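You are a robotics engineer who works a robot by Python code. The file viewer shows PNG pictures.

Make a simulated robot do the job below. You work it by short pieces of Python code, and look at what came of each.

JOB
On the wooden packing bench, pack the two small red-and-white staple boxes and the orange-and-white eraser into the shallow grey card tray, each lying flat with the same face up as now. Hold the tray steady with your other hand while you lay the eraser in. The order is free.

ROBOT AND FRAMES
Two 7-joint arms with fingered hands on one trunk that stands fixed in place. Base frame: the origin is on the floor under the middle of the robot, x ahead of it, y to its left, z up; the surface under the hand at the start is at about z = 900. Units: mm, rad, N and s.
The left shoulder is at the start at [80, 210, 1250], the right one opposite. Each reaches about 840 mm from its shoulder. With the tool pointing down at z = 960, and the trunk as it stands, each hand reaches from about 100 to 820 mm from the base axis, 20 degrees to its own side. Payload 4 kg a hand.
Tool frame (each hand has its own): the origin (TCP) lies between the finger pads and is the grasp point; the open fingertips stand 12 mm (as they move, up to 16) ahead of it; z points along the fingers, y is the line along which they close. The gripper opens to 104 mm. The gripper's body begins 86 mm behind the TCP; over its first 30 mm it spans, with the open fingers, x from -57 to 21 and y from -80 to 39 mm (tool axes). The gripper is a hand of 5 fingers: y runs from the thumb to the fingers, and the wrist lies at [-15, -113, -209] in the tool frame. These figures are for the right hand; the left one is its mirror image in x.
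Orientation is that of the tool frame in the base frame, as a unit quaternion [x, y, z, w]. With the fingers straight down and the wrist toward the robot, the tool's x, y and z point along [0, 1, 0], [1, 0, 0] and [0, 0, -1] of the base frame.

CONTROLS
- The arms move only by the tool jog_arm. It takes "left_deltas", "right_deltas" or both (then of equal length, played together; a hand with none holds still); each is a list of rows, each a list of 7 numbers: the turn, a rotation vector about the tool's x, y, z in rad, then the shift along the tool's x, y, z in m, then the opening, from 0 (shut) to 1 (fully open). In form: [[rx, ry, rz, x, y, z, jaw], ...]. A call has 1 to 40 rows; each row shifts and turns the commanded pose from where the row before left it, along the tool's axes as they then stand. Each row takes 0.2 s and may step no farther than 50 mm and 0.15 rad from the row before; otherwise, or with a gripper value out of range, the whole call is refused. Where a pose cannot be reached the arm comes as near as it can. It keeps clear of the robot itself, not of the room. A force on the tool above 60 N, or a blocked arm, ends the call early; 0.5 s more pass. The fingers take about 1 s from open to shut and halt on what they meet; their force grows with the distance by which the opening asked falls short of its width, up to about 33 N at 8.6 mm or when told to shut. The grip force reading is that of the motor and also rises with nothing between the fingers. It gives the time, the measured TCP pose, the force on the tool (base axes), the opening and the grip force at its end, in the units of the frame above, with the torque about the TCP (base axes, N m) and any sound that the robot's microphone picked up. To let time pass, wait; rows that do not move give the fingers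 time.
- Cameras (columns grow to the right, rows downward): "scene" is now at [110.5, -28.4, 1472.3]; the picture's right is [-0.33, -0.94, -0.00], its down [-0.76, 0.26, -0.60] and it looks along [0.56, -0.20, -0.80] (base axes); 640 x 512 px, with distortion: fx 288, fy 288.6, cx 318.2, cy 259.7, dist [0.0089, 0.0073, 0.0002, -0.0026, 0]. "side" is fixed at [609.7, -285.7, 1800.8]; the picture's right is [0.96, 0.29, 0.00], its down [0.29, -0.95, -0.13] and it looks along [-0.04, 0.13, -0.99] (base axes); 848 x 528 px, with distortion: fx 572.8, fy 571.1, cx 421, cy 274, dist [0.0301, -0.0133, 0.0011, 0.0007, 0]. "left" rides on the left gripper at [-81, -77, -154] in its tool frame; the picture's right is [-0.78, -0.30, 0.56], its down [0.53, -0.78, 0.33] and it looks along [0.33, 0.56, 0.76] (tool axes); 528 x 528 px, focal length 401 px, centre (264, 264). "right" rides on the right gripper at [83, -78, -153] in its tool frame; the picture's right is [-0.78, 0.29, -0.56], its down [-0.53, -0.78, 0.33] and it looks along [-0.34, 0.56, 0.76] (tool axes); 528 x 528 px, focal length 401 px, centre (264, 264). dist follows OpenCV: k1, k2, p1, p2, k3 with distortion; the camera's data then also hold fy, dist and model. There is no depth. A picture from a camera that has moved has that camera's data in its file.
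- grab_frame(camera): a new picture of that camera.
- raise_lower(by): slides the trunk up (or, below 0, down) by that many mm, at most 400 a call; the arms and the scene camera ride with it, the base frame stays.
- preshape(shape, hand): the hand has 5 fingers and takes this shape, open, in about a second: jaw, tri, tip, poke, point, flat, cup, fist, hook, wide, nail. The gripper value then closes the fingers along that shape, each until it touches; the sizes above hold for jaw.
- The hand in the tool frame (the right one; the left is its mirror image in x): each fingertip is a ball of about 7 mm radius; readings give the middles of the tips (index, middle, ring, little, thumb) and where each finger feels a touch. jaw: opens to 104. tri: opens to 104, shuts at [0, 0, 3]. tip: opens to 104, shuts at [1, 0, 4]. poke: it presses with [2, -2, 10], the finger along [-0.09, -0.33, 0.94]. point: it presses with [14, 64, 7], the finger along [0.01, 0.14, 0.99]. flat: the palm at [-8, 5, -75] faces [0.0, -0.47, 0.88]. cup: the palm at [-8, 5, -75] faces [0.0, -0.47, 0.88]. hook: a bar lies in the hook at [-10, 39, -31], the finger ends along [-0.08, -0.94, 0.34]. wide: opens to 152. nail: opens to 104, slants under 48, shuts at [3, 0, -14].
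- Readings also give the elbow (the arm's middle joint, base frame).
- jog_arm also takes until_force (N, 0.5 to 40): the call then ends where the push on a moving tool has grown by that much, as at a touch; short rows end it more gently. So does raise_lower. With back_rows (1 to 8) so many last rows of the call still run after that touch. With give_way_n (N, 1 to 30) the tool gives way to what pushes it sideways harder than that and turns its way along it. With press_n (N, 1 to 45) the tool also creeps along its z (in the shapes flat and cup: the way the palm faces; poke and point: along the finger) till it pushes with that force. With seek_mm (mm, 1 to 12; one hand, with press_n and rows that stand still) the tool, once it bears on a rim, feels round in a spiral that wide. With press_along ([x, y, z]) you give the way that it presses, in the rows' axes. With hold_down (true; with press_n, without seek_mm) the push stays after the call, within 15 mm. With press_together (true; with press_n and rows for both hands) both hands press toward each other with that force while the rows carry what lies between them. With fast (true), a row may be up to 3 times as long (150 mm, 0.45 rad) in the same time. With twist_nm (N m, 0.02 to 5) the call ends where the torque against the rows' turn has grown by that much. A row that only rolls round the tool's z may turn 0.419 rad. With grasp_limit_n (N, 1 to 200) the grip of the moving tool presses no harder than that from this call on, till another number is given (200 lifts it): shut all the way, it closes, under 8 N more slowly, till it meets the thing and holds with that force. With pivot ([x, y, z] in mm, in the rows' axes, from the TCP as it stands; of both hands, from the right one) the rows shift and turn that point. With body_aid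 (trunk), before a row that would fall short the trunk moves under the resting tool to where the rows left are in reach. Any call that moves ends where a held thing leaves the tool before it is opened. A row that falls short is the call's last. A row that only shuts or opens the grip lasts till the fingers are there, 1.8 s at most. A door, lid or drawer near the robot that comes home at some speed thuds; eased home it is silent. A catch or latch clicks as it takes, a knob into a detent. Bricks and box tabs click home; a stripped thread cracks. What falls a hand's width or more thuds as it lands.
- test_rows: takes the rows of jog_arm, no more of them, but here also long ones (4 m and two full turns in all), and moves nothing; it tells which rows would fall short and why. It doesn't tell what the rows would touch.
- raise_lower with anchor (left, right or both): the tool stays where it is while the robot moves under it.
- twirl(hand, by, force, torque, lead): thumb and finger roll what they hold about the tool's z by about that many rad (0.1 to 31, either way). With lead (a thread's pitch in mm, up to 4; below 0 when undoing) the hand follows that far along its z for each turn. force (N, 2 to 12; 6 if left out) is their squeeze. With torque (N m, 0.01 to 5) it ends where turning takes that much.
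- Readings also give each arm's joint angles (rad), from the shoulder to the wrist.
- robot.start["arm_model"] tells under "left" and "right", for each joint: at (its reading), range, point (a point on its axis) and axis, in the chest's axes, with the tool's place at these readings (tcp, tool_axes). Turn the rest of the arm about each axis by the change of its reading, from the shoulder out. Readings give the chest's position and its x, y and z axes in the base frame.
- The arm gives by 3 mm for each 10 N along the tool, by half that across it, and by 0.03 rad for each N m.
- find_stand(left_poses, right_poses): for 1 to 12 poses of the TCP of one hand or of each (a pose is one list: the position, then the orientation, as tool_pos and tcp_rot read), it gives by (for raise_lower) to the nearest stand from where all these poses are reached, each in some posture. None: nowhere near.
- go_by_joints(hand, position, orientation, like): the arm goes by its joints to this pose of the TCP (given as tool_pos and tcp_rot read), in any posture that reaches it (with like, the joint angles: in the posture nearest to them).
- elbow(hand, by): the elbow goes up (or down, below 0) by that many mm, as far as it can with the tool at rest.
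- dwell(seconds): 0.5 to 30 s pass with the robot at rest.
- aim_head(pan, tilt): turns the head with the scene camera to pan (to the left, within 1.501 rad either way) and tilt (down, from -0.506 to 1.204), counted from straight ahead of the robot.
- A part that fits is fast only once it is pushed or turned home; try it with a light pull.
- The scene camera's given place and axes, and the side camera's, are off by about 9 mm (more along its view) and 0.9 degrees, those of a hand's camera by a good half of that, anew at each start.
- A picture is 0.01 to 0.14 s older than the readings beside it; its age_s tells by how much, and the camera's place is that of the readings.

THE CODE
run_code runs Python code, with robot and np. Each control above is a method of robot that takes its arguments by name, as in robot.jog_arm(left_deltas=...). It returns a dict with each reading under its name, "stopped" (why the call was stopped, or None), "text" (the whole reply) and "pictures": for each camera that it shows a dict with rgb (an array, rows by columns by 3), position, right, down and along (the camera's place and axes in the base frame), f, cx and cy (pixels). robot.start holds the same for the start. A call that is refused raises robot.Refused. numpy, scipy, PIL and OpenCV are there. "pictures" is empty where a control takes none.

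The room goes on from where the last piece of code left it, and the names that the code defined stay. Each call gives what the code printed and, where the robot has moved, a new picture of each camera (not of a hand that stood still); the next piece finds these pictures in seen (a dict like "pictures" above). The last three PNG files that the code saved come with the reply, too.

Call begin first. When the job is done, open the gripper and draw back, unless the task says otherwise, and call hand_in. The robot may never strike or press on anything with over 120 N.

Request:
begin()

```text
The code runs in /workdir/runs/start0.
time_s: 0.0
left_tool_pos: [427.9, 13.9, 1149.1]
left_tcp_rot: [0.706, 0.708, 0.0, -0.001]
left_force: [0.1, 0.2, 0.2]
left_moment: [-0.02, 0.0, 0.01]
left_gripper_width: 103.6
left_finger_force: 0.0
left_shape: jaw
left_fingertips: [[-5.5, 58.3, 2.3], [10.9, 58.6, 4.2], [28.0, 59.9, -0.3], [42.8, 57.3, -19.2], [-0.2, -58.5, 1.5]]
left_joint angles: [0.298, 1.695, -1.225, 1.913, 1.138, -1.852, 1.478]
left_elbow: [358.3, 316.6, 1280.0]
right_tool_pos: [418.4, -418.1, 1182.1]
right_tcp_rot: [0.707, 0.707, 0.0, -0.001]
right_force: [-0.6, -0.2, 0.8]
right_moment: [0.02, 0.0, -0.01]
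right_gripper_width: 103.8
right_finger_force: 0.0
right_shape: jaw
right_fingertips: [[5.9, 58.3, 3.1], [-11.2, 58.9, 4.4], [-28.2, 58.5, -0.2], [-43.3, 56.8, -18.9], [0.1, -58.4, 2.3]]
right_joint angles: [1.374, 1.314, -0.703, 1.782, 1.288, -1.819, 0.143]
right_elbow: [124.3, -494.5, 1159.1]
trunk travel left (down, up): [-625.0, 215.0]
chest position: [3.2, -0.9, 1249.5]
chest axes: [[1.0, 0.0004, -0.0023], [-0.0004, 1.0, 0.0011], [0.0023, -0.0011, 1.0]]
head pan, tilt: [-0.333, 0.929]
at 0 s; pictures: scene, right, left, side
```

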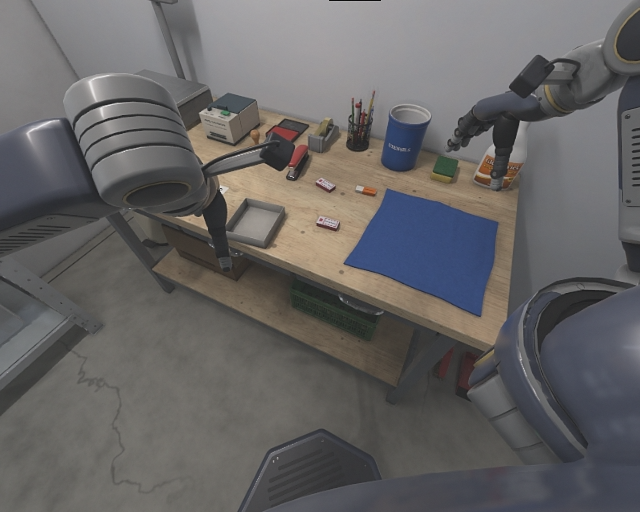

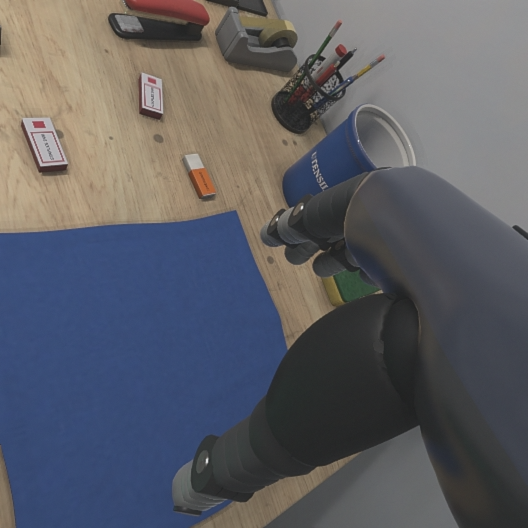

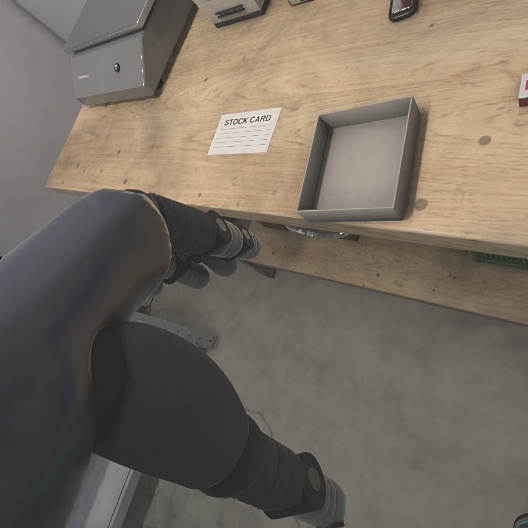

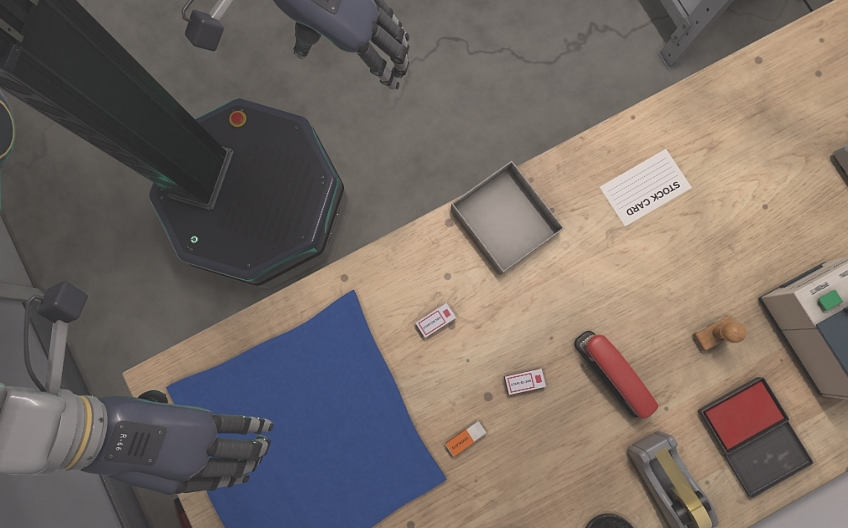

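```python
from PIL import Image
import cv2, json
S=robot.start
print(S.keys())
for k,v in S['pictures'].items():
    print(k,{a:(b if a!='rgb' else b.shape) for a,b in v.items()})
print(S['arm_model'])
def crop(p,box,sc,name):
    im=Image.fromarray(p['rgb']).crop(box)
    im=im.resize((int(im.width*sc),int(im.height*sc)),Image.BICUBIC); im.save(name)
crop(S['pictures']['side'],(390,140,610,480),4,'a.png')
crop(S['pictures']['scene'],(200,140,420,280),5,'b.png')
crop(S['pictures']['right'],(0,50,260,230),4,'c.png')
```

```text
dict_keys(['stopped', 'text', 'time_s', 'left_tool_pos', 'left_tcp_rot', 'left_force', 'left_moment', 'left_gripper_width', 'left_finger_force', 'left_shape', 'left_fingertips', 'left_joint angles', 'left_elbow', 'right_tool_pos', 'right_tcp_rot', 'right_force', 'right_moment', 'right_gripper_width', 'right_finger_force', 'right_shape', 'right_fingertips', 'right_joint angles', 'right_elbow', 'trunk travel left (down, up)', 'chest position', 'chest axes', 'head pan, tilt', 'pictures', 'arm_model'])
scene {'position': array([ 110.5,  -28.4, 1472.3]), 'right': array([-3.274e-01, -9.449e-01, -3.000e-04]), 'down': array([-0.7578,  0.2628, -0.5973]), 'along': array([ 0.5644, -0.1953, -0.8021]), 'f': 288.0, 'cx': 318.2, 'cy': 259.7, 'fy': 288.6, 'dist': array([ 0.0089,  0.0073,  0.0002, -0.0026,  0.    ]), 'model': 'radial', 'age_s': 0.027, 'rgb': (512, 640, 3)}
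right {'position': array([ 341.5, -336.9, 1335.3]), 'right': array([ 0.2963, -0.7761,  0.5566]), 'down': array([-0.7774, -0.5345, -0.3314]), 'along': array([ 0.5547, -0.3346, -0.7618]), 'f': 401.0, 'cx': 264.0, 'cy': 264.0, 'age_s': 0.04, 'rgb': (528, 528, 3)}
left {'position': array([ 351.6,  -67.2, 1302.7]), 'right': array([-0.2962, -0.7758, -0.5571]), 'down': array([-0.7773,  0.5347, -0.3315]), 'along': array([ 0.5551,  0.3349, -0.7615]), 'f': 401.0, 'cx': 264.0, 'cy': 264.0, 'age_s': 0.026, 'rgb': (528, 528, 3)}
side {'position': array([ 609.7, -285.7, 1800.8]), 'right': array([0.9569, 0.2903, 0.    ]), 'down': array([ 0.2878, -0.9486, -0.1317]), 'along': array([-0.0382,  0.126 , -0.9913]), 'f': 572.8, 'cx': 421.0, 'cy': 274.0, 'fy': 571.1, 'dist': array([ 0.0301, -0.0133,  0.0011,  0.0007,  0.    ]), 'model': 'radial', 'age_s': 0.108, 'rgb': (528, 848, 3)}
{'left': {'at': [0.2988, 1.69524, -1.22522, 1.91358, 1.1383, -1.85197, 1.47864], 'range': [[-1.8675, 1.8675], [-1.15192, 2.16421], [-2.56563, 2.56563], [0.03491, 2.56563], [-2.86234, 2.86234], [-2.00713, 2.00713], [-3.00197, 3.00197]], 'point': [[76.9, 211.5, 70.0], [77.1, 211.4, 0.0], [162.4, 237.7, 11.4], [356.8, 317.3, 31.1], [328.1, 226.1, 52.9], [308.4, 31.0, 109.1], [350.7, 31.0, 53.4]], 'axis': [[-0.0023, 0.0011, 1.0], [0.2944, -0.9557, 0.0018], [-0.948, -0.2923, -0.126], [0.2135, -0.2904, -0.9328], [0.0963, 0.9564, -0.2757], [-0.7932, -0.0935, -0.6017], [-0.6044, 0.0004, 0.7967]], 'slides': [False, False, False, False, False, False, False], 'tcp': [422.6, 15.9, -99.7], 'tool_axes': [[-0.0009, 1.0, -0.0012], [1.0, 0.0009, 0.0032], [0.0032, -0.0012, -1.0]]}, 'right': {'at': [1.3727, 1.31476, -0.70284, 1.78216, 1.28735, -1.81951, 0.14242], 'range': [[-1.8675, 1.8675], [-1.15192, 2.16421], [-2.56563, 2.56563],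 [0.03491, 2.56563], [-2.86234, 2.86234], [-2.00713, 2.00713], [-3.00197, 3.00197]], 'point': [[76.9, -208.5, 70.5], [77.1, -208.6, 0.5], [94.3, -294.0, -22.1], [121.0, -492.0, -89.8], [173.5, -459.8, -13.5], [299.0, -431.5, 144.8], [341.3, -431.5, 89.1]], 'axis': [[0.0023, -0.0011, -1.0], [-0.9804, -0.1968, -0.002], [0.191, -0.9488, -0.2518], [-0.7173, -0.31, 0.624], [0.6151, 0.1389, 0.7761], [0.1136, -0.9897, 0.0871], [0.6048, -0.0007, -0.7964]], 'slides': [False, False, False, False, False, False, False], 'tcp': [413.2, -416.7, -64.0], 'tool_axes': [[-0.0005, 1.0, -0.0013], [1.0, 0.0005, 0.0037], [0.0037, -0.0013, -1.0]]}}
at 0 s; pictures: a.png, b.png, c.png
```

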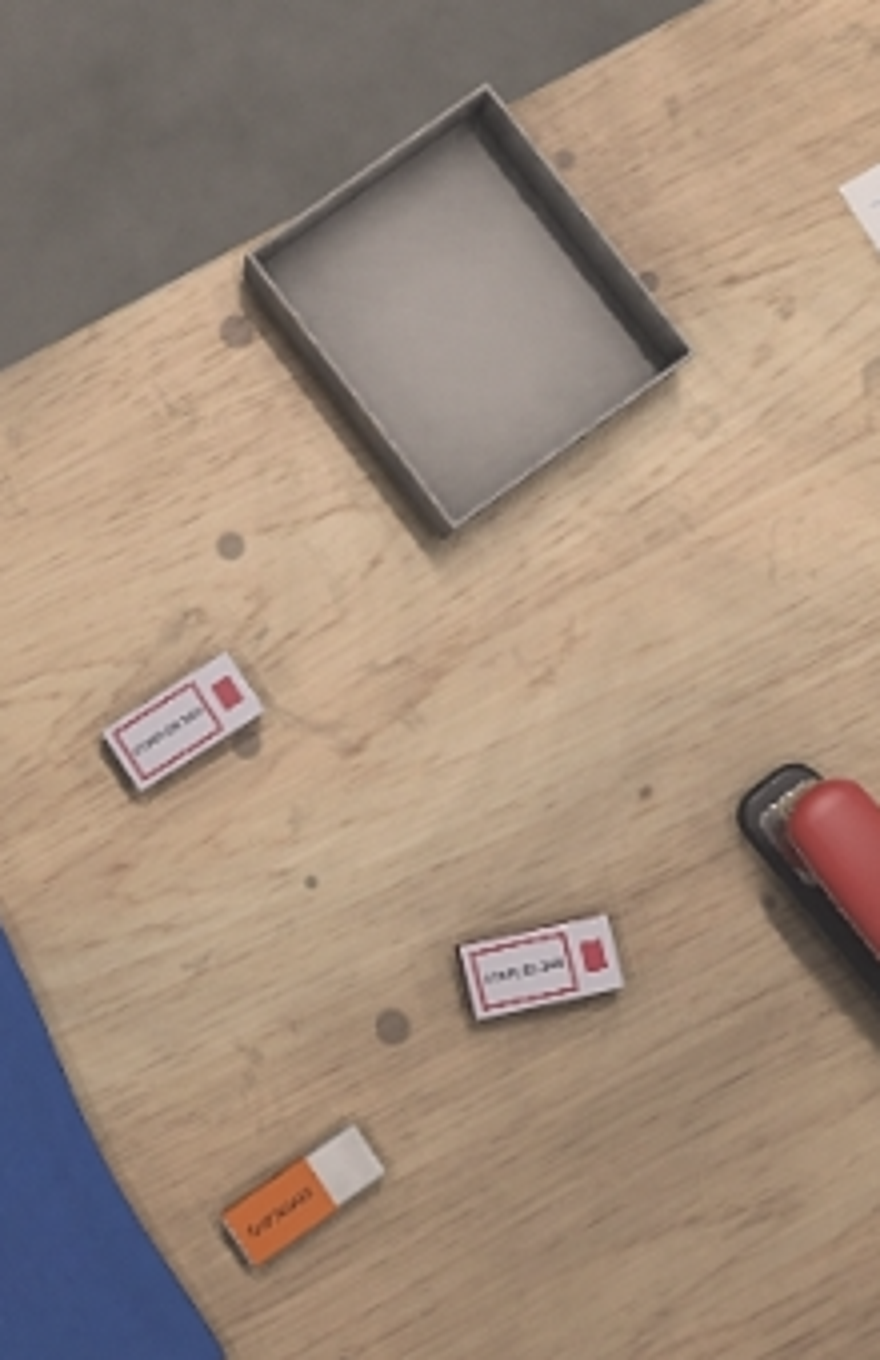

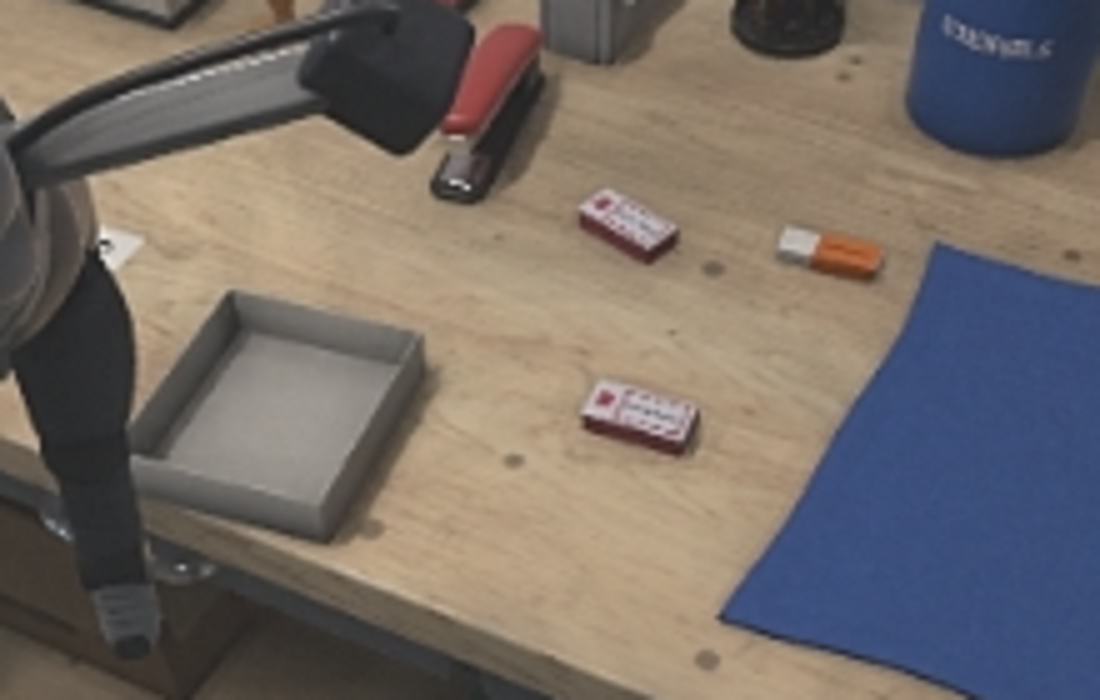

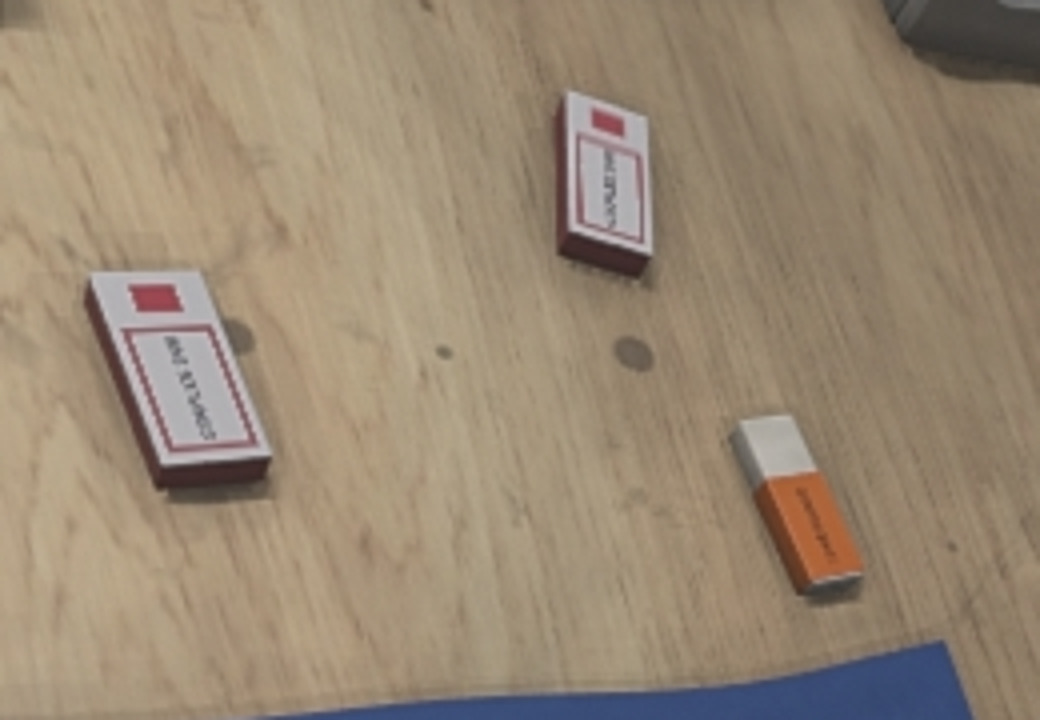

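```python
from scipy.spatial.transform import Rotation as Rot
np.set_printoptions(precision=1,suppress=True,linewidth=150)
def Kd(p):
    K=np.array([[p['f'],0,p['cx']],[0,p.get('fy',p['f']),p['cy']],[0,0,1.]])
    return K,np.array(p.get('dist',np.zeros(5)),float)
def Rc(p): return np.array([p['right'],p['down'],p['along']],float).T
def ray(p,uv):
    K,d=Kd(p); n=cv2.undistortPoints(np.array([[uv]],float),K,d)[0,0]
    v=Rc(p)@np.array([n[0],n[1],1.]); return np.array(p['position'],float),v/np.linalg.norm(v)
def onz(p,uv,z):
    o,v=ray(p,uv); return o+v*(z-o[2])/v[2]
def proj(p,X):
    K,d=Kd(p); X=np.atleast_2d(np.array(X,float)); Xc=(X-p['position'])@Rc(p)
    return cv2.projectPoints(Xc,np.zeros(3),np.zeros(3),K,d)[0][:,0]
def tri(obs):
    A=np.zeros((3,3));b=np.zeros(3)
    for p,uv in obs:
        o,v=ray(p,uv);M=np.eye(3)-np.outer(v,v);A+=M;b+=M@o
    X=np.linalg.solve(A,b)
    return X,[np.round(proj(p,X)[0]-uv,1) for p,uv in obs]
P0=S['pictures']
sd=lambda x,y:(390+x/4-.5,140+y/4-.5)
sc=lambda x,y:(200+x/5-.5,140+y/5-.5)
rg=lambda x,y:(x/4-.5,50+y/4-.5)
A_side=[sd(227,652),sd(263,709),sd(139,791),sd(104,737)]
A_r=[rg(91,272),rg(199,271),rg(270,456),rg(162,464)]
B_side=[sd(607,913),sd(624,987),sd(477,1020),sd(460,945)]
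B_r=[rg(568,92),rg(648,113),rg(652,254),rg(568,233)]
E_side=[sd(355,1125),sd(384,1170),sd(255,1267),sd(224,1220)]
E_r=[rg(738,421),rg(791,416),rg(861,571),rg(808,583)]
for n,a,b in(('A',A_side,A_r),('B',B_side,B_r),('E',E_side,E_r)):
    for u,v in zip(a,b): print(n,*tri([(P0['side'],u),(P0['right'],v)]), onz(P0['side'],u,912),onz(P0['right'],v,912))
T_side=[sd(487,86),sd(691,352),sd(453,528),sd(247,256)]
T_l=[(298,210),(319,115),(413,96),(393,207)]
T_sc=[sc(125,455),sc(233,291),sc(420,333),sc(320,510)]
for u,v,w in zip(T_side,T_l,T_sc): print('T',*tri([(P0['side'],u),(P0['left'],v)]),*tri([(P0['side'],u),(P0['left'],v),(P0['scene'],w)]))
print('knot',*tri([(P0['side'],sd(393,1027)),(P0['right'],rg(633,353)),(P0['scene'],sc(713,269))]))
print('knot',*tri([(P0['side'],sd(230,545)),(P0['left'],(484.5,140)),(P0['scene'],sc(514,460))]))
crop(P0['left'],(270,70,528,260),4,'a.png')
```

```text
A [ 624.4 -200.8  918.7] [array([-0.2, -2.7]), array([4.5, 1.9])] [ 626.  -204.2  912. ] [ 627.7 -194.4  912. ]
A [ 644.1 -218.2  919.4] [array([-0.1, -2.6]), array([3.9, 1.8])] [ 645.7 -221.4  912. ] [ 648.4 -212.1  912. ]
A [ 607.8 -261.7  917.1] [array([ 0.1, -2.8]), array([4.1, 1.8])] [ 608.9 -265.7  912. ] [ 610.  -256.6  912. ]
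A [ 588.4 -244.7  916. ] [array([-0. , -3.5]), array([5.6, 2.2])] [ 589.9 -249.7  912. ] [ 589.2 -238.6  912. ]
B [ 791.1 -255.2  919.6] [array([ 0.1, -2.1]), array([2.2, 1.4])] [ 793.3 -258.   912. ] [ 798.7 -250.6  912. ]
B [ 803.5 -279.2  923.4] [array([ 0.2, -2.6]), array([2.6, 1.7])] [ 806.7 -283.   912. ] [ 815.5 -273.7  912. ]
B [ 754.8 -307.1  919.8] [array([ 0.4, -2.6]), array([2.7, 1.7])] [ 756.7 -311.2  912. ] [ 761.8 -302.6  912. ]
B [ 741.5 -282.6  917.4] [array([ 0.2, -2.3]), array([2.5, 1.5])] [ 742.9 -286.   912. ] [ 746.  -278.5  912. ]
E [ 722.6 -358.6  914.2] [array([ 0.5, -2.2]), array([2.2, 1.4])] [ 723.1 -362.1  912. ] [ 724.1 -355.4  912. ]
E [ 737.4 -371.6  915.8] [array([ 0.4, -1.8]), array([1.8, 1.1])] [ 738.1 -374.7  912. ] [ 740.7 -369.1  912. ]
E [ 701.6 -419.   913.4] [array([ 0.7, -2.3]), array([2.2, 1.4])] [ 701.6 -422.7  912. ] [ 702.5 -415.8  912. ]
E [ 685.8 -406.1  910.9] [array([ 0.8, -2.5]), array([2.5, 1.5])] [ 685.7 -409.7  912. ] [ 684.6 -402.1  912. ]
T [658.7  31.9 935.1] [array([-1.2,  2.5]), array([-3.4,  1. ])] [659.3  33.3 930.5] [array([-1. ,  2.8]), array([-2.6,  2.9]), array([-0.2, -0.9])]
T [761.2 -48.5 940.2] [array([-1.3,  2.2]), array([-2.9,  0.9])] [763.3 -45.3 932.6] [array([-0.6,  1.6]), array([-2.9,  5.2]), array([ 1.1, -1.5])]
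T [ 692.  -140.9  939.3] [array([-2.1,  2.4]), array([-4.6,  1.1])] [ 693.7 -137.3  933.3] [array([-0.9,  1. ]), array([-6.7,  6. ]), array([ 2.3, -1.2])]
T [587.8 -60.  935.5] [array([-1.4,  2. ]), array([-3.8,  0.7])] [588.9 -56.7 930.6] [array([-0.3,  1. ]), array([-5.5,  3.8]), array([ 2. , -0.7])]
knot [ 729.2 -319.2  898. ] [array([ 1.1, -2.7]), array([1.1, 3.5]), array([ 0.1, -1. ])]
knot [ 613.6 -164.4  903.9] [array([-1.3,  0.9]), array([-8.7,  5.1]), array([ 2.4, -1. ])]
at 0 s; pictures: a.png
```

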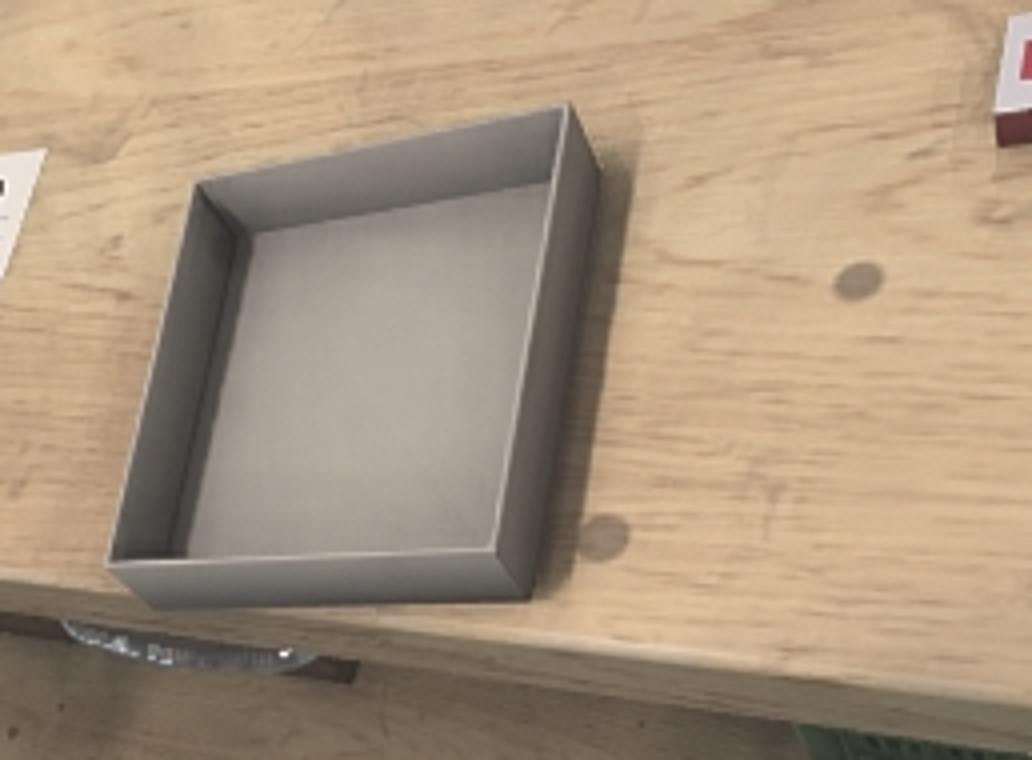

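```python
def Rdown(yaw_deg,pitch=0,roll=0):
    a=np.radians(yaw_deg); y=np.array([np.cos(a),np.sin(a),0]); z=np.array([0,0,-1.]); x=np.cross(y,z)
    return Rot.from_matrix(np.array([x,y,z]).T)*Rot.from_rotvec([np.radians(pitch),0,0])*Rot.from_rotvec([0,np.radians(roll),0])
def pose(p,R): return list(map(float,p))+list(map(float,R.as_quat()))
for nm,p,y in (('A',(616,-231,905),50),('A',(616,-231,905),-40),('B',(773,-281,905),29.5),('B',(773,-281,905),-60),('E',(712,-389,905),52),('E',(712,-389,905),-38),('T',(700,-75,905),52),('T',(700,-75,905),-38)):
    r=robot.find_stand(right_poses=[pose(p,Rdown(y))]); print(nm,y,r['text'])
for sh in ('nail','tri','tip'):
    r=robot.preshape(shape=sh,hand='right'); print(sh,r['right_fingertips'],r['right_gripper_width'])
r=robot.jog_arm(right_deltas=[[0,0,0,0,0,0,0.57]]*3); print(r['text'])
```

```text
A 50 by: -100.0
A -40 by: 0.0
B 29.5 by: None
B -60 by: None
E 52 by: None
E -38 by: -100.0
T 52 by: -100.0
T -38 by: -100.0
nail [[-0.7, 57.7, 3.5], [-9.0, -3.9, -42.7], [-25.2, -8.3, -51.7], [-36.4, -9.2, -55.8], [0.1, -58.4, 2.3]] 103.6
tri [[7.8, 58.7, 3.7], [-9.2, 54.0, 4.2], [-24.9, -7.2, -54.6], [-35.6, -7.9, -61.0], [0.1, -58.4, 2.3]] 99.3
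tip [[0.5, 58.9, 2.2], [-8.1, -3.2, -42.9], [-24.9, -7.2, -54.6], [-35.6, -7.9, -61.0], [0.0, -60.9, 2.0]] 103.8
time_s: 5.6
left_tool_pos: [428.0, 12.1, 1148.0]
left_tcp_rot: [0.706, 0.708, 0.0, -0.001]
left_force: [-0.1, -0.7, 0.1]
left_mean force: [-0.08, -0.01, -0.13]
left_moment: [-0.01, 0.03, -0.01]
left_gripper_width: 103.6
left_finger_force: 0.1
left_shape: jaw
left_fingertips: [[-5.5, 58.3, 2.3], [10.9, 58.6, 4.2], [28.0, 59.9, -0.3], [42.8, 57.3, -19.2], [-0.2, -58.5, 1.5]]
left_joint angles: [0.297, 1.695, -1.225, 1.911, 1.138, -1.854, 1.478]
left_elbow: [358.4, 315.3, 1280.2]
right_tool_pos: [417.6, -419.1, 1184.0]
right_tcp_rot: [0.707, 0.707, 0.0, -0.001]
right_force: [0.2, 0.0, -0.5]
right_mean force: [-0.21, 0.12, 0.07]
right_moment: [0.0, -0.02, -0.01]
right_gripper_width: 57.1
right_finger_force: 0.1
right_shape: tip
right_fingertips: [[-0.1, 36.4, 3.5], [-9.3, -4.2, -47.1], [-24.9, -7.2, -54.6], [-36.9, -8.3, -62.1], [0.1, -37.3, 3.3]]
right_joint angles: [1.372, 1.318, -0.7, 1.785, 1.292, -1.824, 0.147]
right_elbow: [122.7, -494.4, 1160.4]
right joints allow a turn about the tool's z of: [1.222, -1.571]
trunk travel left (down, up): [-625.0, 215.0]
chest position: [3.1, -0.9, 1249.5]
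chest axes: [[1.0, 0.0, -0.0023], [0.0, 1.0, 0.0011], [0.0023, -0.0011, 1.0]]
head pan, tilt: [-0.333, 0.929]
at 6 s; pictures: scene, right, side
```

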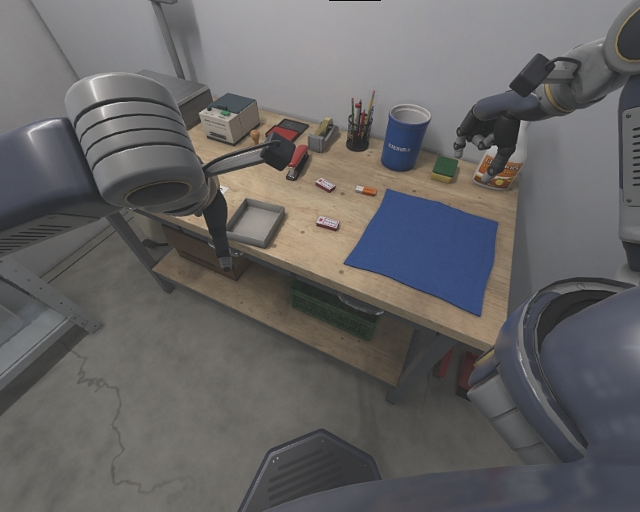

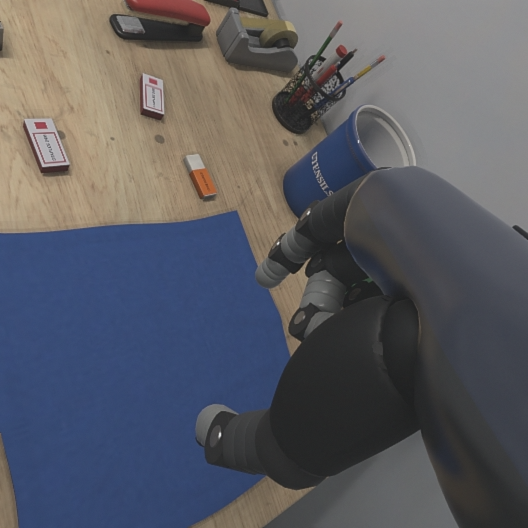

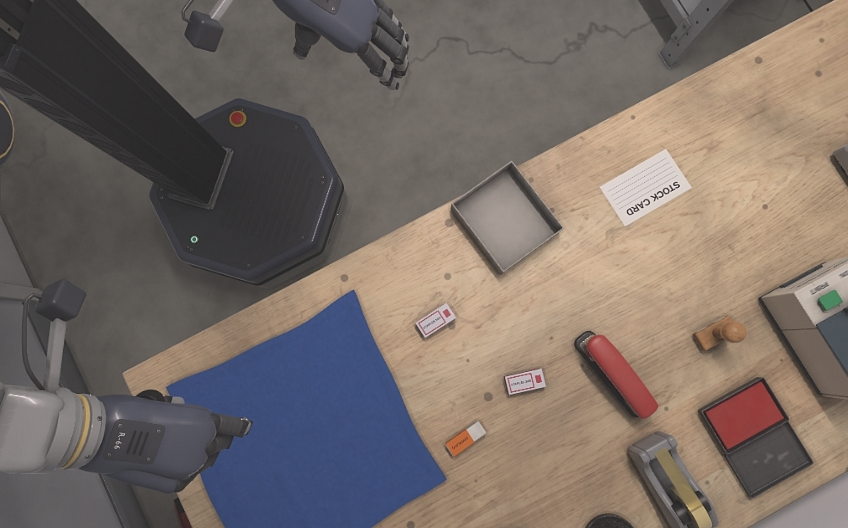

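```python
last=r
def tcp(h,r=None):
    r=r or last
    return np.array(r[h+'_tool_pos'],float),Rot.from_quat(r[h+'_tcp_rot'])
def gridpic(pic,h,name,box=(150,200,400,520),s=4,r=None):
    p,R=tcp(h,r)
    im=cv2.resize(pic['rgb'][box[1]:box[3],box[0]:box[2]],None,fx=s,fy=s,interpolation=cv2.INTER_CUBIC).copy()
    f=lambda X:tuple(np.round((proj(pic,p+R.apply(X))[0]+.5-box[:2])*s).astype(int).tolist())
    for y in range(-70,71,10):
        cv2.line(im,f([0,y,10]),f([0,y,-50]),(255,255,0) if y else (255,0,0),1); cv2.putText(im,str(y),f([0,y,16]),0,.5,(255,255,255),1)
    for z in range(-50,11,10):
        cv2.line(im,f([0,-70,z]),f([0,70,z]),(0,255,0) if z else (255,0,0),1); cv2.putText(im,str(z),f([0,75,z]),0,.5,(255,255,255),1)
    for t in (r or last)[h+'_fingertips']: cv2.circle(im,f(t),5,(255,0,255),-1)
    Image.fromarray(im).save(name)
gridpic(seen['right'],'right','a.png')
r=last=robot.jog_arm(right_deltas=[[0,0,0,0,0,0,0.28]]*3); print(r['right_fingertips'],r['right_gripper_width'],r['pictures'].keys())
pic=robot.grab_frame(camera='right'); print(pic.keys())
gridpic(pic['pictures']['right'],'right','b.png')
```

```text
[[-0.3, 20.0, 3.9], [-9.3, -4.2, -47.1], [-25.5, -7.3, -56.0], [-36.3, -7.7, -61.4], [-0.1, -21.5, 2.7]] 28.9 dict_keys([])
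dict_keys(['stopped', 'text', 'taken', 'pictures'])
at 7 s; pictures: scene, right, side, a.png, b.png
```

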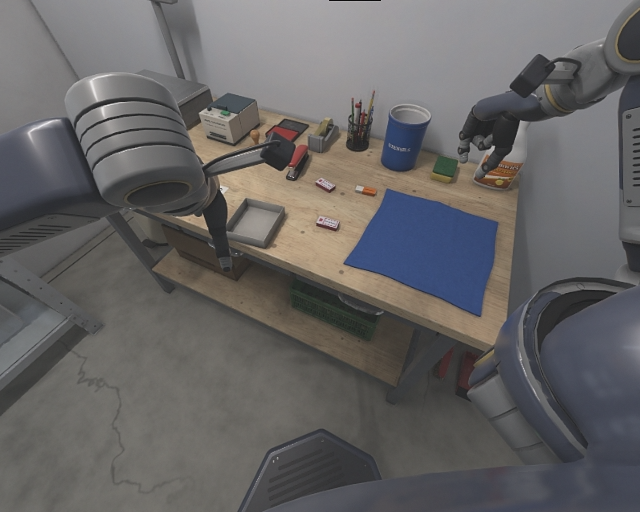

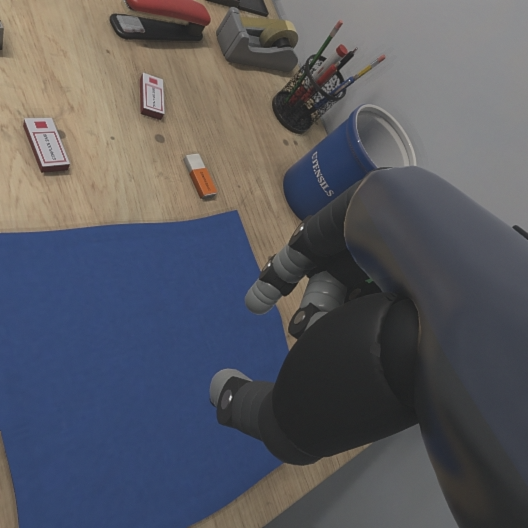

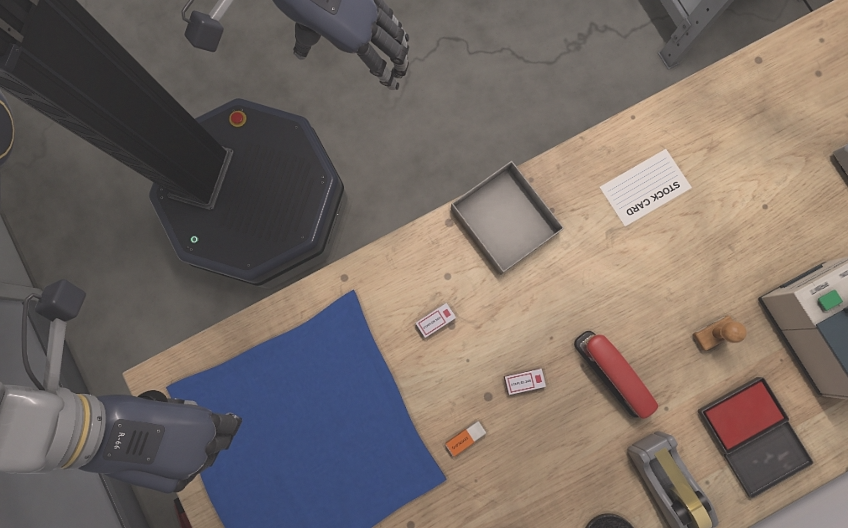

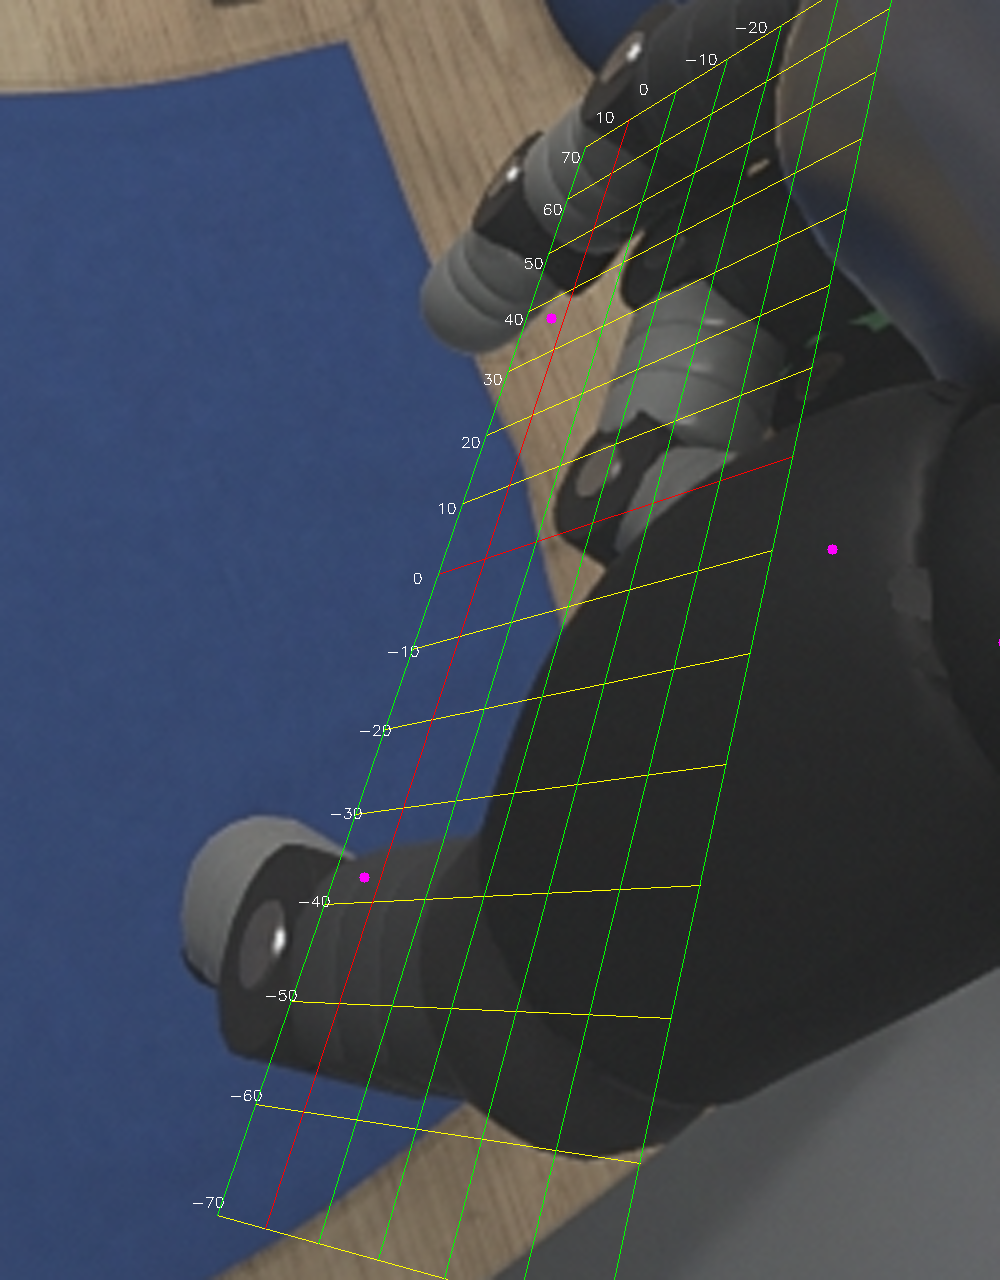

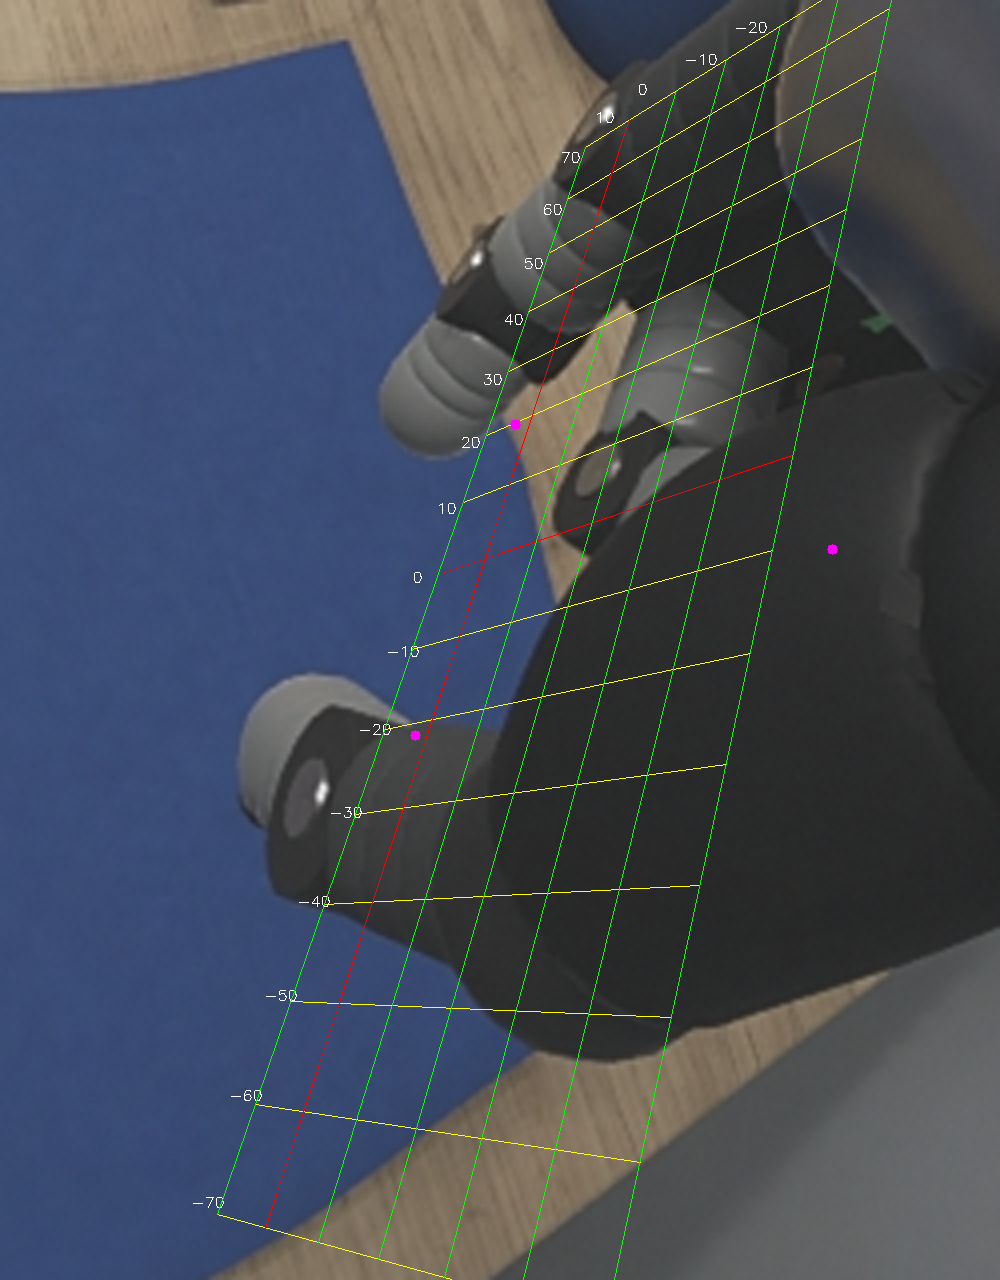

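```python
from scipy.optimize import least_squares
AM=S['arm_model']
def fk(h,q,cz):
    m=AM[h]; R=np.eye(3); t=np.zeros(3); pts=[]
    for i in range(7):
        a=np.array(m['axis'][i]);a=a/np.linalg.norm(a);p=np.array(m['point'][i])
        pts.append(R@p+t)
        Ri=Rot.from_rotvec(a*(q[i]-m['at'][i])).as_matrix()
        t=t+R@(p-Ri@p); R=R@Ri
    C=np.array(S['chest axes']).T; c=np.array([3.2,-0.9,cz])
    return c+C@(R@np.array(m['tcp'])+t), Rot.from_matrix(C@R@np.array(m['tool_axes']).T), [c+C@p for p in pts]
def ik(h,p,R,cz,q0=None,marg=0.08):
    rg_=np.array(AM[h]['range']); lo=rg_[:,0]+marg; hi=rg_[:,1]-marg; lo[3]=0.25
    q0=np.clip(np.array(q0 if q0 is not None else AM[h]['at']),lo+1e-3,hi-1e-3)
    def f(q):
        a,b,_=fk(h,q,cz); return np.r_[a-p,200*(b*R.inv()).as_rotvec(),0.5*(q-q0)]
    s=least_squares(f,q0,bounds=(lo,hi)); return s.x,np.linalg.norm(s.fun[:6])
def wristd(h,p,R,cz):
    w=np.array(p)+R.apply([-15 if h=='right' else 15,-113,-209]); return np.linalg.norm(w-np.array([80,-210 if h=='right' else 210,cz]))
for h in ('left','right'):
    pts=fk(h,AM[h]['at'],1249.5)[2]; print(np.linalg.norm(pts[3]-pts[1]),np.linalg.norm(pts[5]-pts[3]))
for cz in (1150,1110):
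  for nm,p,y in (('A',(616,-231,910),50),('A',(616,-231,910),-40),('B',(773,-281,910),29.5),('B',(773,-281,910),-60),('E',(712,-389,910),52),('E',(712,-389,910),-38),('T',(700,-75,910),52),('T',(675,-55,910),-38),('T',(700,-30,910),-38)):
    print(cz,nm,y,[(ro,int(wristd('right',p,Rdown(y,0,ro),cz)),round(ik('right',np.array(p),Rdown(y,0,ro),cz)[1],1)) for ro in (-20,-10,0,10,20)])
print(Rdown(0,0,10).apply([0,0,-1]),Rdown(0,10,0).apply([0,0,-1]))
```

```text
300.6898641837304 300.6565963098501
300.66102655809095 300.63570659408794
1150 A 50 [(-20, 427, np.float64(0.0)), (-10, 457, np.float64(0.0)), (0, 490, np.float64(0.0)), (10, 523, np.float64(0.0)), (20, 555, np.float64(0.0))]
1150 A -40 [(-20, 497, np.float64(0.0)), (-10, 469, np.float64(0.0)), (0, 442, np.float64(0.0)), (10, 418, np.float64(0.0)), (20, 397, np.float64(0.0))]
1150 B 29.5 [(-20, 572, np.float64(0.0)), (-10, 594, np.float64(2.6)), (0, 618, np.float64(18.8)), (10, 644, np.float64(35.2)), (20, 669, np.float64(51.4))]
1150 B -60 [(-20, 689, np.float64(64.0)), (-10, 656, np.float64(43.4)), (0, 624, np.float64(22.6)), (10, 593, np.float64(1.7)), (20, 564, np.float64(0.0))]
1150 E 52 [(-20, 568, np.float64(0.0)), (-10, 602, np.float64(8.1)), (0, 638, np.float64(31.0)), (10, 673, np.float64(53.7)), (20, 708, np.float64(76.1))]
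1150 E -38 [(-20, 583, np.float64(0.0)), (-10, 564, np.float64(0.0)), (0, 548, np.float64(0.0)), (10, 534, np.float64(0.0)), (20, 523, np.float64(0.0))]
1150 T 52 [(-20, 513, np.float64(0.0)), (-10, 537, np.float64(0.0)), (0, 564, np.float64(0.0)), (10, 591, np.float64(0.7)), (20, 619, np.float64(18.6))]
1150 T -38 [(-20, 606, np.float64(9.7)), (-10, 573, np.float64(0.0)), (0, 541, np.float64(0.0)), (10, 510, np.float64(0.0)), (20, 482, np.float64(0.0))]
1150 T -38 [(-20, 639, np.float64(31.3)), (-10, 606, np.float64(10.2)), (0, 574, np.float64(0.0)), (10, 542, np.float64(0.0)), (20, 514, np.float64(0.0))]
1110 A 50 [(-20, 425, np.float64(0.0)), (-10, 456, np.float64(0.0)), (0, 489, np.float64(0.0)), (10, 521, np.float64(0.0)), (20, 553, np.float64(0.0))]
1110 A -40 [(-20, 495, np.float64(0.0)), (-10, 468, np.float64(0.0)), (0, 441, np.float64(0.0)), (10, 416, np.float64(0.0)), (20, 394, np.float64(0.0))]
1110 B 29.5 [(-20, 571, np.float64(0.0)), (-10, 593, np.float64(2.1)), (0, 618, np.float64(18.1)), (10, 642, np.float64(34.2)), (20, 667, np.float64(50.0))]
1110 B -60 [(-20, 688, np.float64(63.0)), (-10, 656, np.float64(42.6)), (0, 623, np.float64(21.8)), (10, 592, np.float64(0.9)), (20, 562, np.float64(0.0))]
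1110 E 52 [(-20, 567, np.float64(0.0)), (-10, 602, np.float64(7.5)), (0, 637, np.float64(30.4)), (10, 672, np.float64(53.1)), (20, 706, np.float64(75.3))]
1110 E -38 [(-20, 581, np.float64(0.0)), (-10, 563, np.float64(0.0)), (0, 547, np.float64(0.0)), (10, 532, np.float64(0.0)), (20, 521, np.float64(0.0))]
1110 T 52 [(-20, 511, np.float64(0.0)), (-10, 536, np.float64(0.0)), (0, 563, np.float64(0.0)), (10, 590, np.float64(0.0)), (20, 617, np.float64(17.4))]
1110 T -38 [(-20, 604, np.float64(8.9)), (-10, 572, np.float64(0.0)), (0, 540, np.float64(0.0)), (10, 509, np.float64(0.0)), (20, 479, np.float64(0.0))]
1110 T -38 [(-20, 638, np.float64(30.5)), (-10, 606, np.float64(9.7)), (0, 573, np.float64(0.0)), (10, 541, np.float64(0.0)), (20, 511, np.float64(0.0))]
[ 0.  -0.2  1. ] [0.2 0.  1. ]
at 7 s; pictures: none, as the robot has not moved
```

```python
JAW={'left':1.0,'right':0.28}
def mkrows(p0,R0,p1,R1,jaw,step=30,rstep=0.11,n=None):
    p1=np.array(p1,float); rv=(R0.inv()*R1).as_rotvec()
    n=n or max(1,int(np.ceil(max(np.linalg.norm(p1-p0)/step,np.linalg.norm(rv)/rstep))))
    rows=[];R=R0
    for i in range(n):
        d=R.inv().apply((p1-p0)/n)/1000
        rows.append([*map(float,rv/n),*map(float,d),float(jaw)]); R=R*Rot.from_rotvec(rv/n)
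    return rows
def yawof(R):
    y=R.apply([0,1,0]); return np.degrees(np.arctan2(y[1],y[0]))
def rep(h,r=None):
    r=r or last; p,R=tcp(h,r)
    print(h,p,'yaw %.1f'%yawof(R),'z',np.round(R.apply([0,0,1]),3).tolist(),'F',r.get(h+'_mean force',r[h+'_force']),'w',r[h+'_gripper_width'],'ff',r[h+'_finger_force'],'stop',r['stopped'])
    for l in r['text'].split('\n'):
        if any(k in l.lower() for k in ('touch','sound','short','heard','left the','slip','thud')): print('   ',l)
def move(h,p=None,R=None,jaw=None,step=30,rstep=0.11,hold=0,check=True,quiet=False,**kw):
    global last
    p0,R0=tcp(h)
    p=p0 if p is None else p; R=R0 if R is None else R
    if jaw is not None: JAW[h]=jaw
    rows=mkrows(p0,R0,p,R,JAW[h],step,rstep)+[[0,0,0,0,0,0,float(JAW[h])]]*hold
    last=robot.jog_arm(**{h+'_deltas':rows},**kw)
    if not quiet: rep(h)
    return last
def test(h,p,R):
    p0,R0=tcp(h); print(robot.test_rows(**{h+'_deltas':mkrows(p0,R0,p,R,JAW[h])})['text'])
test('left',(450,230,1180),Rdown(-25))
move('left',(450,230,1180),Rdown(-25))
last=robot.raise_lower(by=-110); rep('right'); rep('left'); print(last['chest position'])
test('right',(600,-300,1060),Rdown(0))
move('right',(600,-300,1060),Rdown(0))
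print(last['text'])
```

```text
every row is in reach
left fingertips at the last pose, as now bent (base frame): [[499.0, 202.0, 1178.0], [507.0, 217.0, 1177.0], [515.0, 232.0, 1181.0], [519.0, 247.0, 1200.0], [396.0, 257.0, 1178.0]]
left [ 449.8  232.7 1182.5] yaw -25.0 z [-0.001, -0.003, -1.0] F [0.1, -0.6, -0.4] w 103.7 ff 0.0 stop None
right [ 417.4 -417.5 1074.6] yaw 0.0 z [-0.001, 0.001, -1.0] F [-0.1, 0.0, 0.4] w 29.0 ff 0.1 stop None
left [ 447.7  232.4 1071.6] yaw -25.0 z [-0.001, -0.003, -1.0] F [-0.8, -0.2, 0.2] w 103.7 ff 0.1 stop None
[2.6, -0.8, 1149.9]
every row is in reach
right fingertips at the last pose, as now bent (base frame): [[621.0, -301.0, 1056.0], [596.0, -309.0, 1107.0], [593.0, -325.0, 1116.0], [592.0, -336.0, 1122.0], [578.0, -301.0, 1056.0]]
right [ 599.3 -299.4 1059.6] yaw 0.0 z [0.0, 0.0, -1.0] F [-1.2, -0.4, 0.5] w 29.0 ff 0.0 stop None
time_s: 13.9
left_tool_pos: [447.5, 232.5, 1071.6]
left_tcp_rot: [0.843, 0.537, -0.001, 0.001]
left_force: [-0.4, 0.0, -0.7]
left_moment: [0.01, -0.03, 0.0]
left_gripper_width: 103.7
left_finger_force: 0.0
left_shape: jaw
left_fingertips: [[-5.5, 58.3, 2.3], [10.9, 58.6, 4.2], [28.0, 59.9, -0.3], [42.8, 57.3, -19.2], [-0.2, -58.5, 1.5]]
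left_joint angles: [1.133, 1.503, -0.948, 1.909, 1.51, -1.564, 0.304]
left_elbow: [190.8, 487.2, 1111.7]
right_tool_pos: [599.3, -299.4, 1059.6]
right_tcp_rot: [0.707, 0.707, 0.0, 0.0]
right_force: [-1.2, -0.4, 0.5]
right_moment: [0.02, -0.01, 0.0]
right_gripper_width: 29.0
right_finger_force: 0.0
right_shape: tip
right_fingertips: [[-0.3, 20.0, 3.9], [-9.3, -4.2, -47.1], [-24.4, -7.6, -54.8], [-36.3, -7.7, -61.4], [-0.1, -21.5, 2.7]]
right_joint angles: [0.829, 1.457, -0.949, 1.398, 1.045, -1.557, 0.375]
right_elbow: [267.8, -441.4, 1098.2]
right joints allow a turn about the tool's z of: [2.094, -1.571]
trunk travel left (down, up): [-522.0, 318.0]
chest position: [2.5, -0.4, 1145.8]
chest axes: [[1.0, 0.0, -0.0022], [0.0, 1.0, 0.0002], [0.0022, -0.0002, 1.0]]
head pan, tilt: [-0.333, 0.929]
at 14 s; pictures: scene, right, left, side
```

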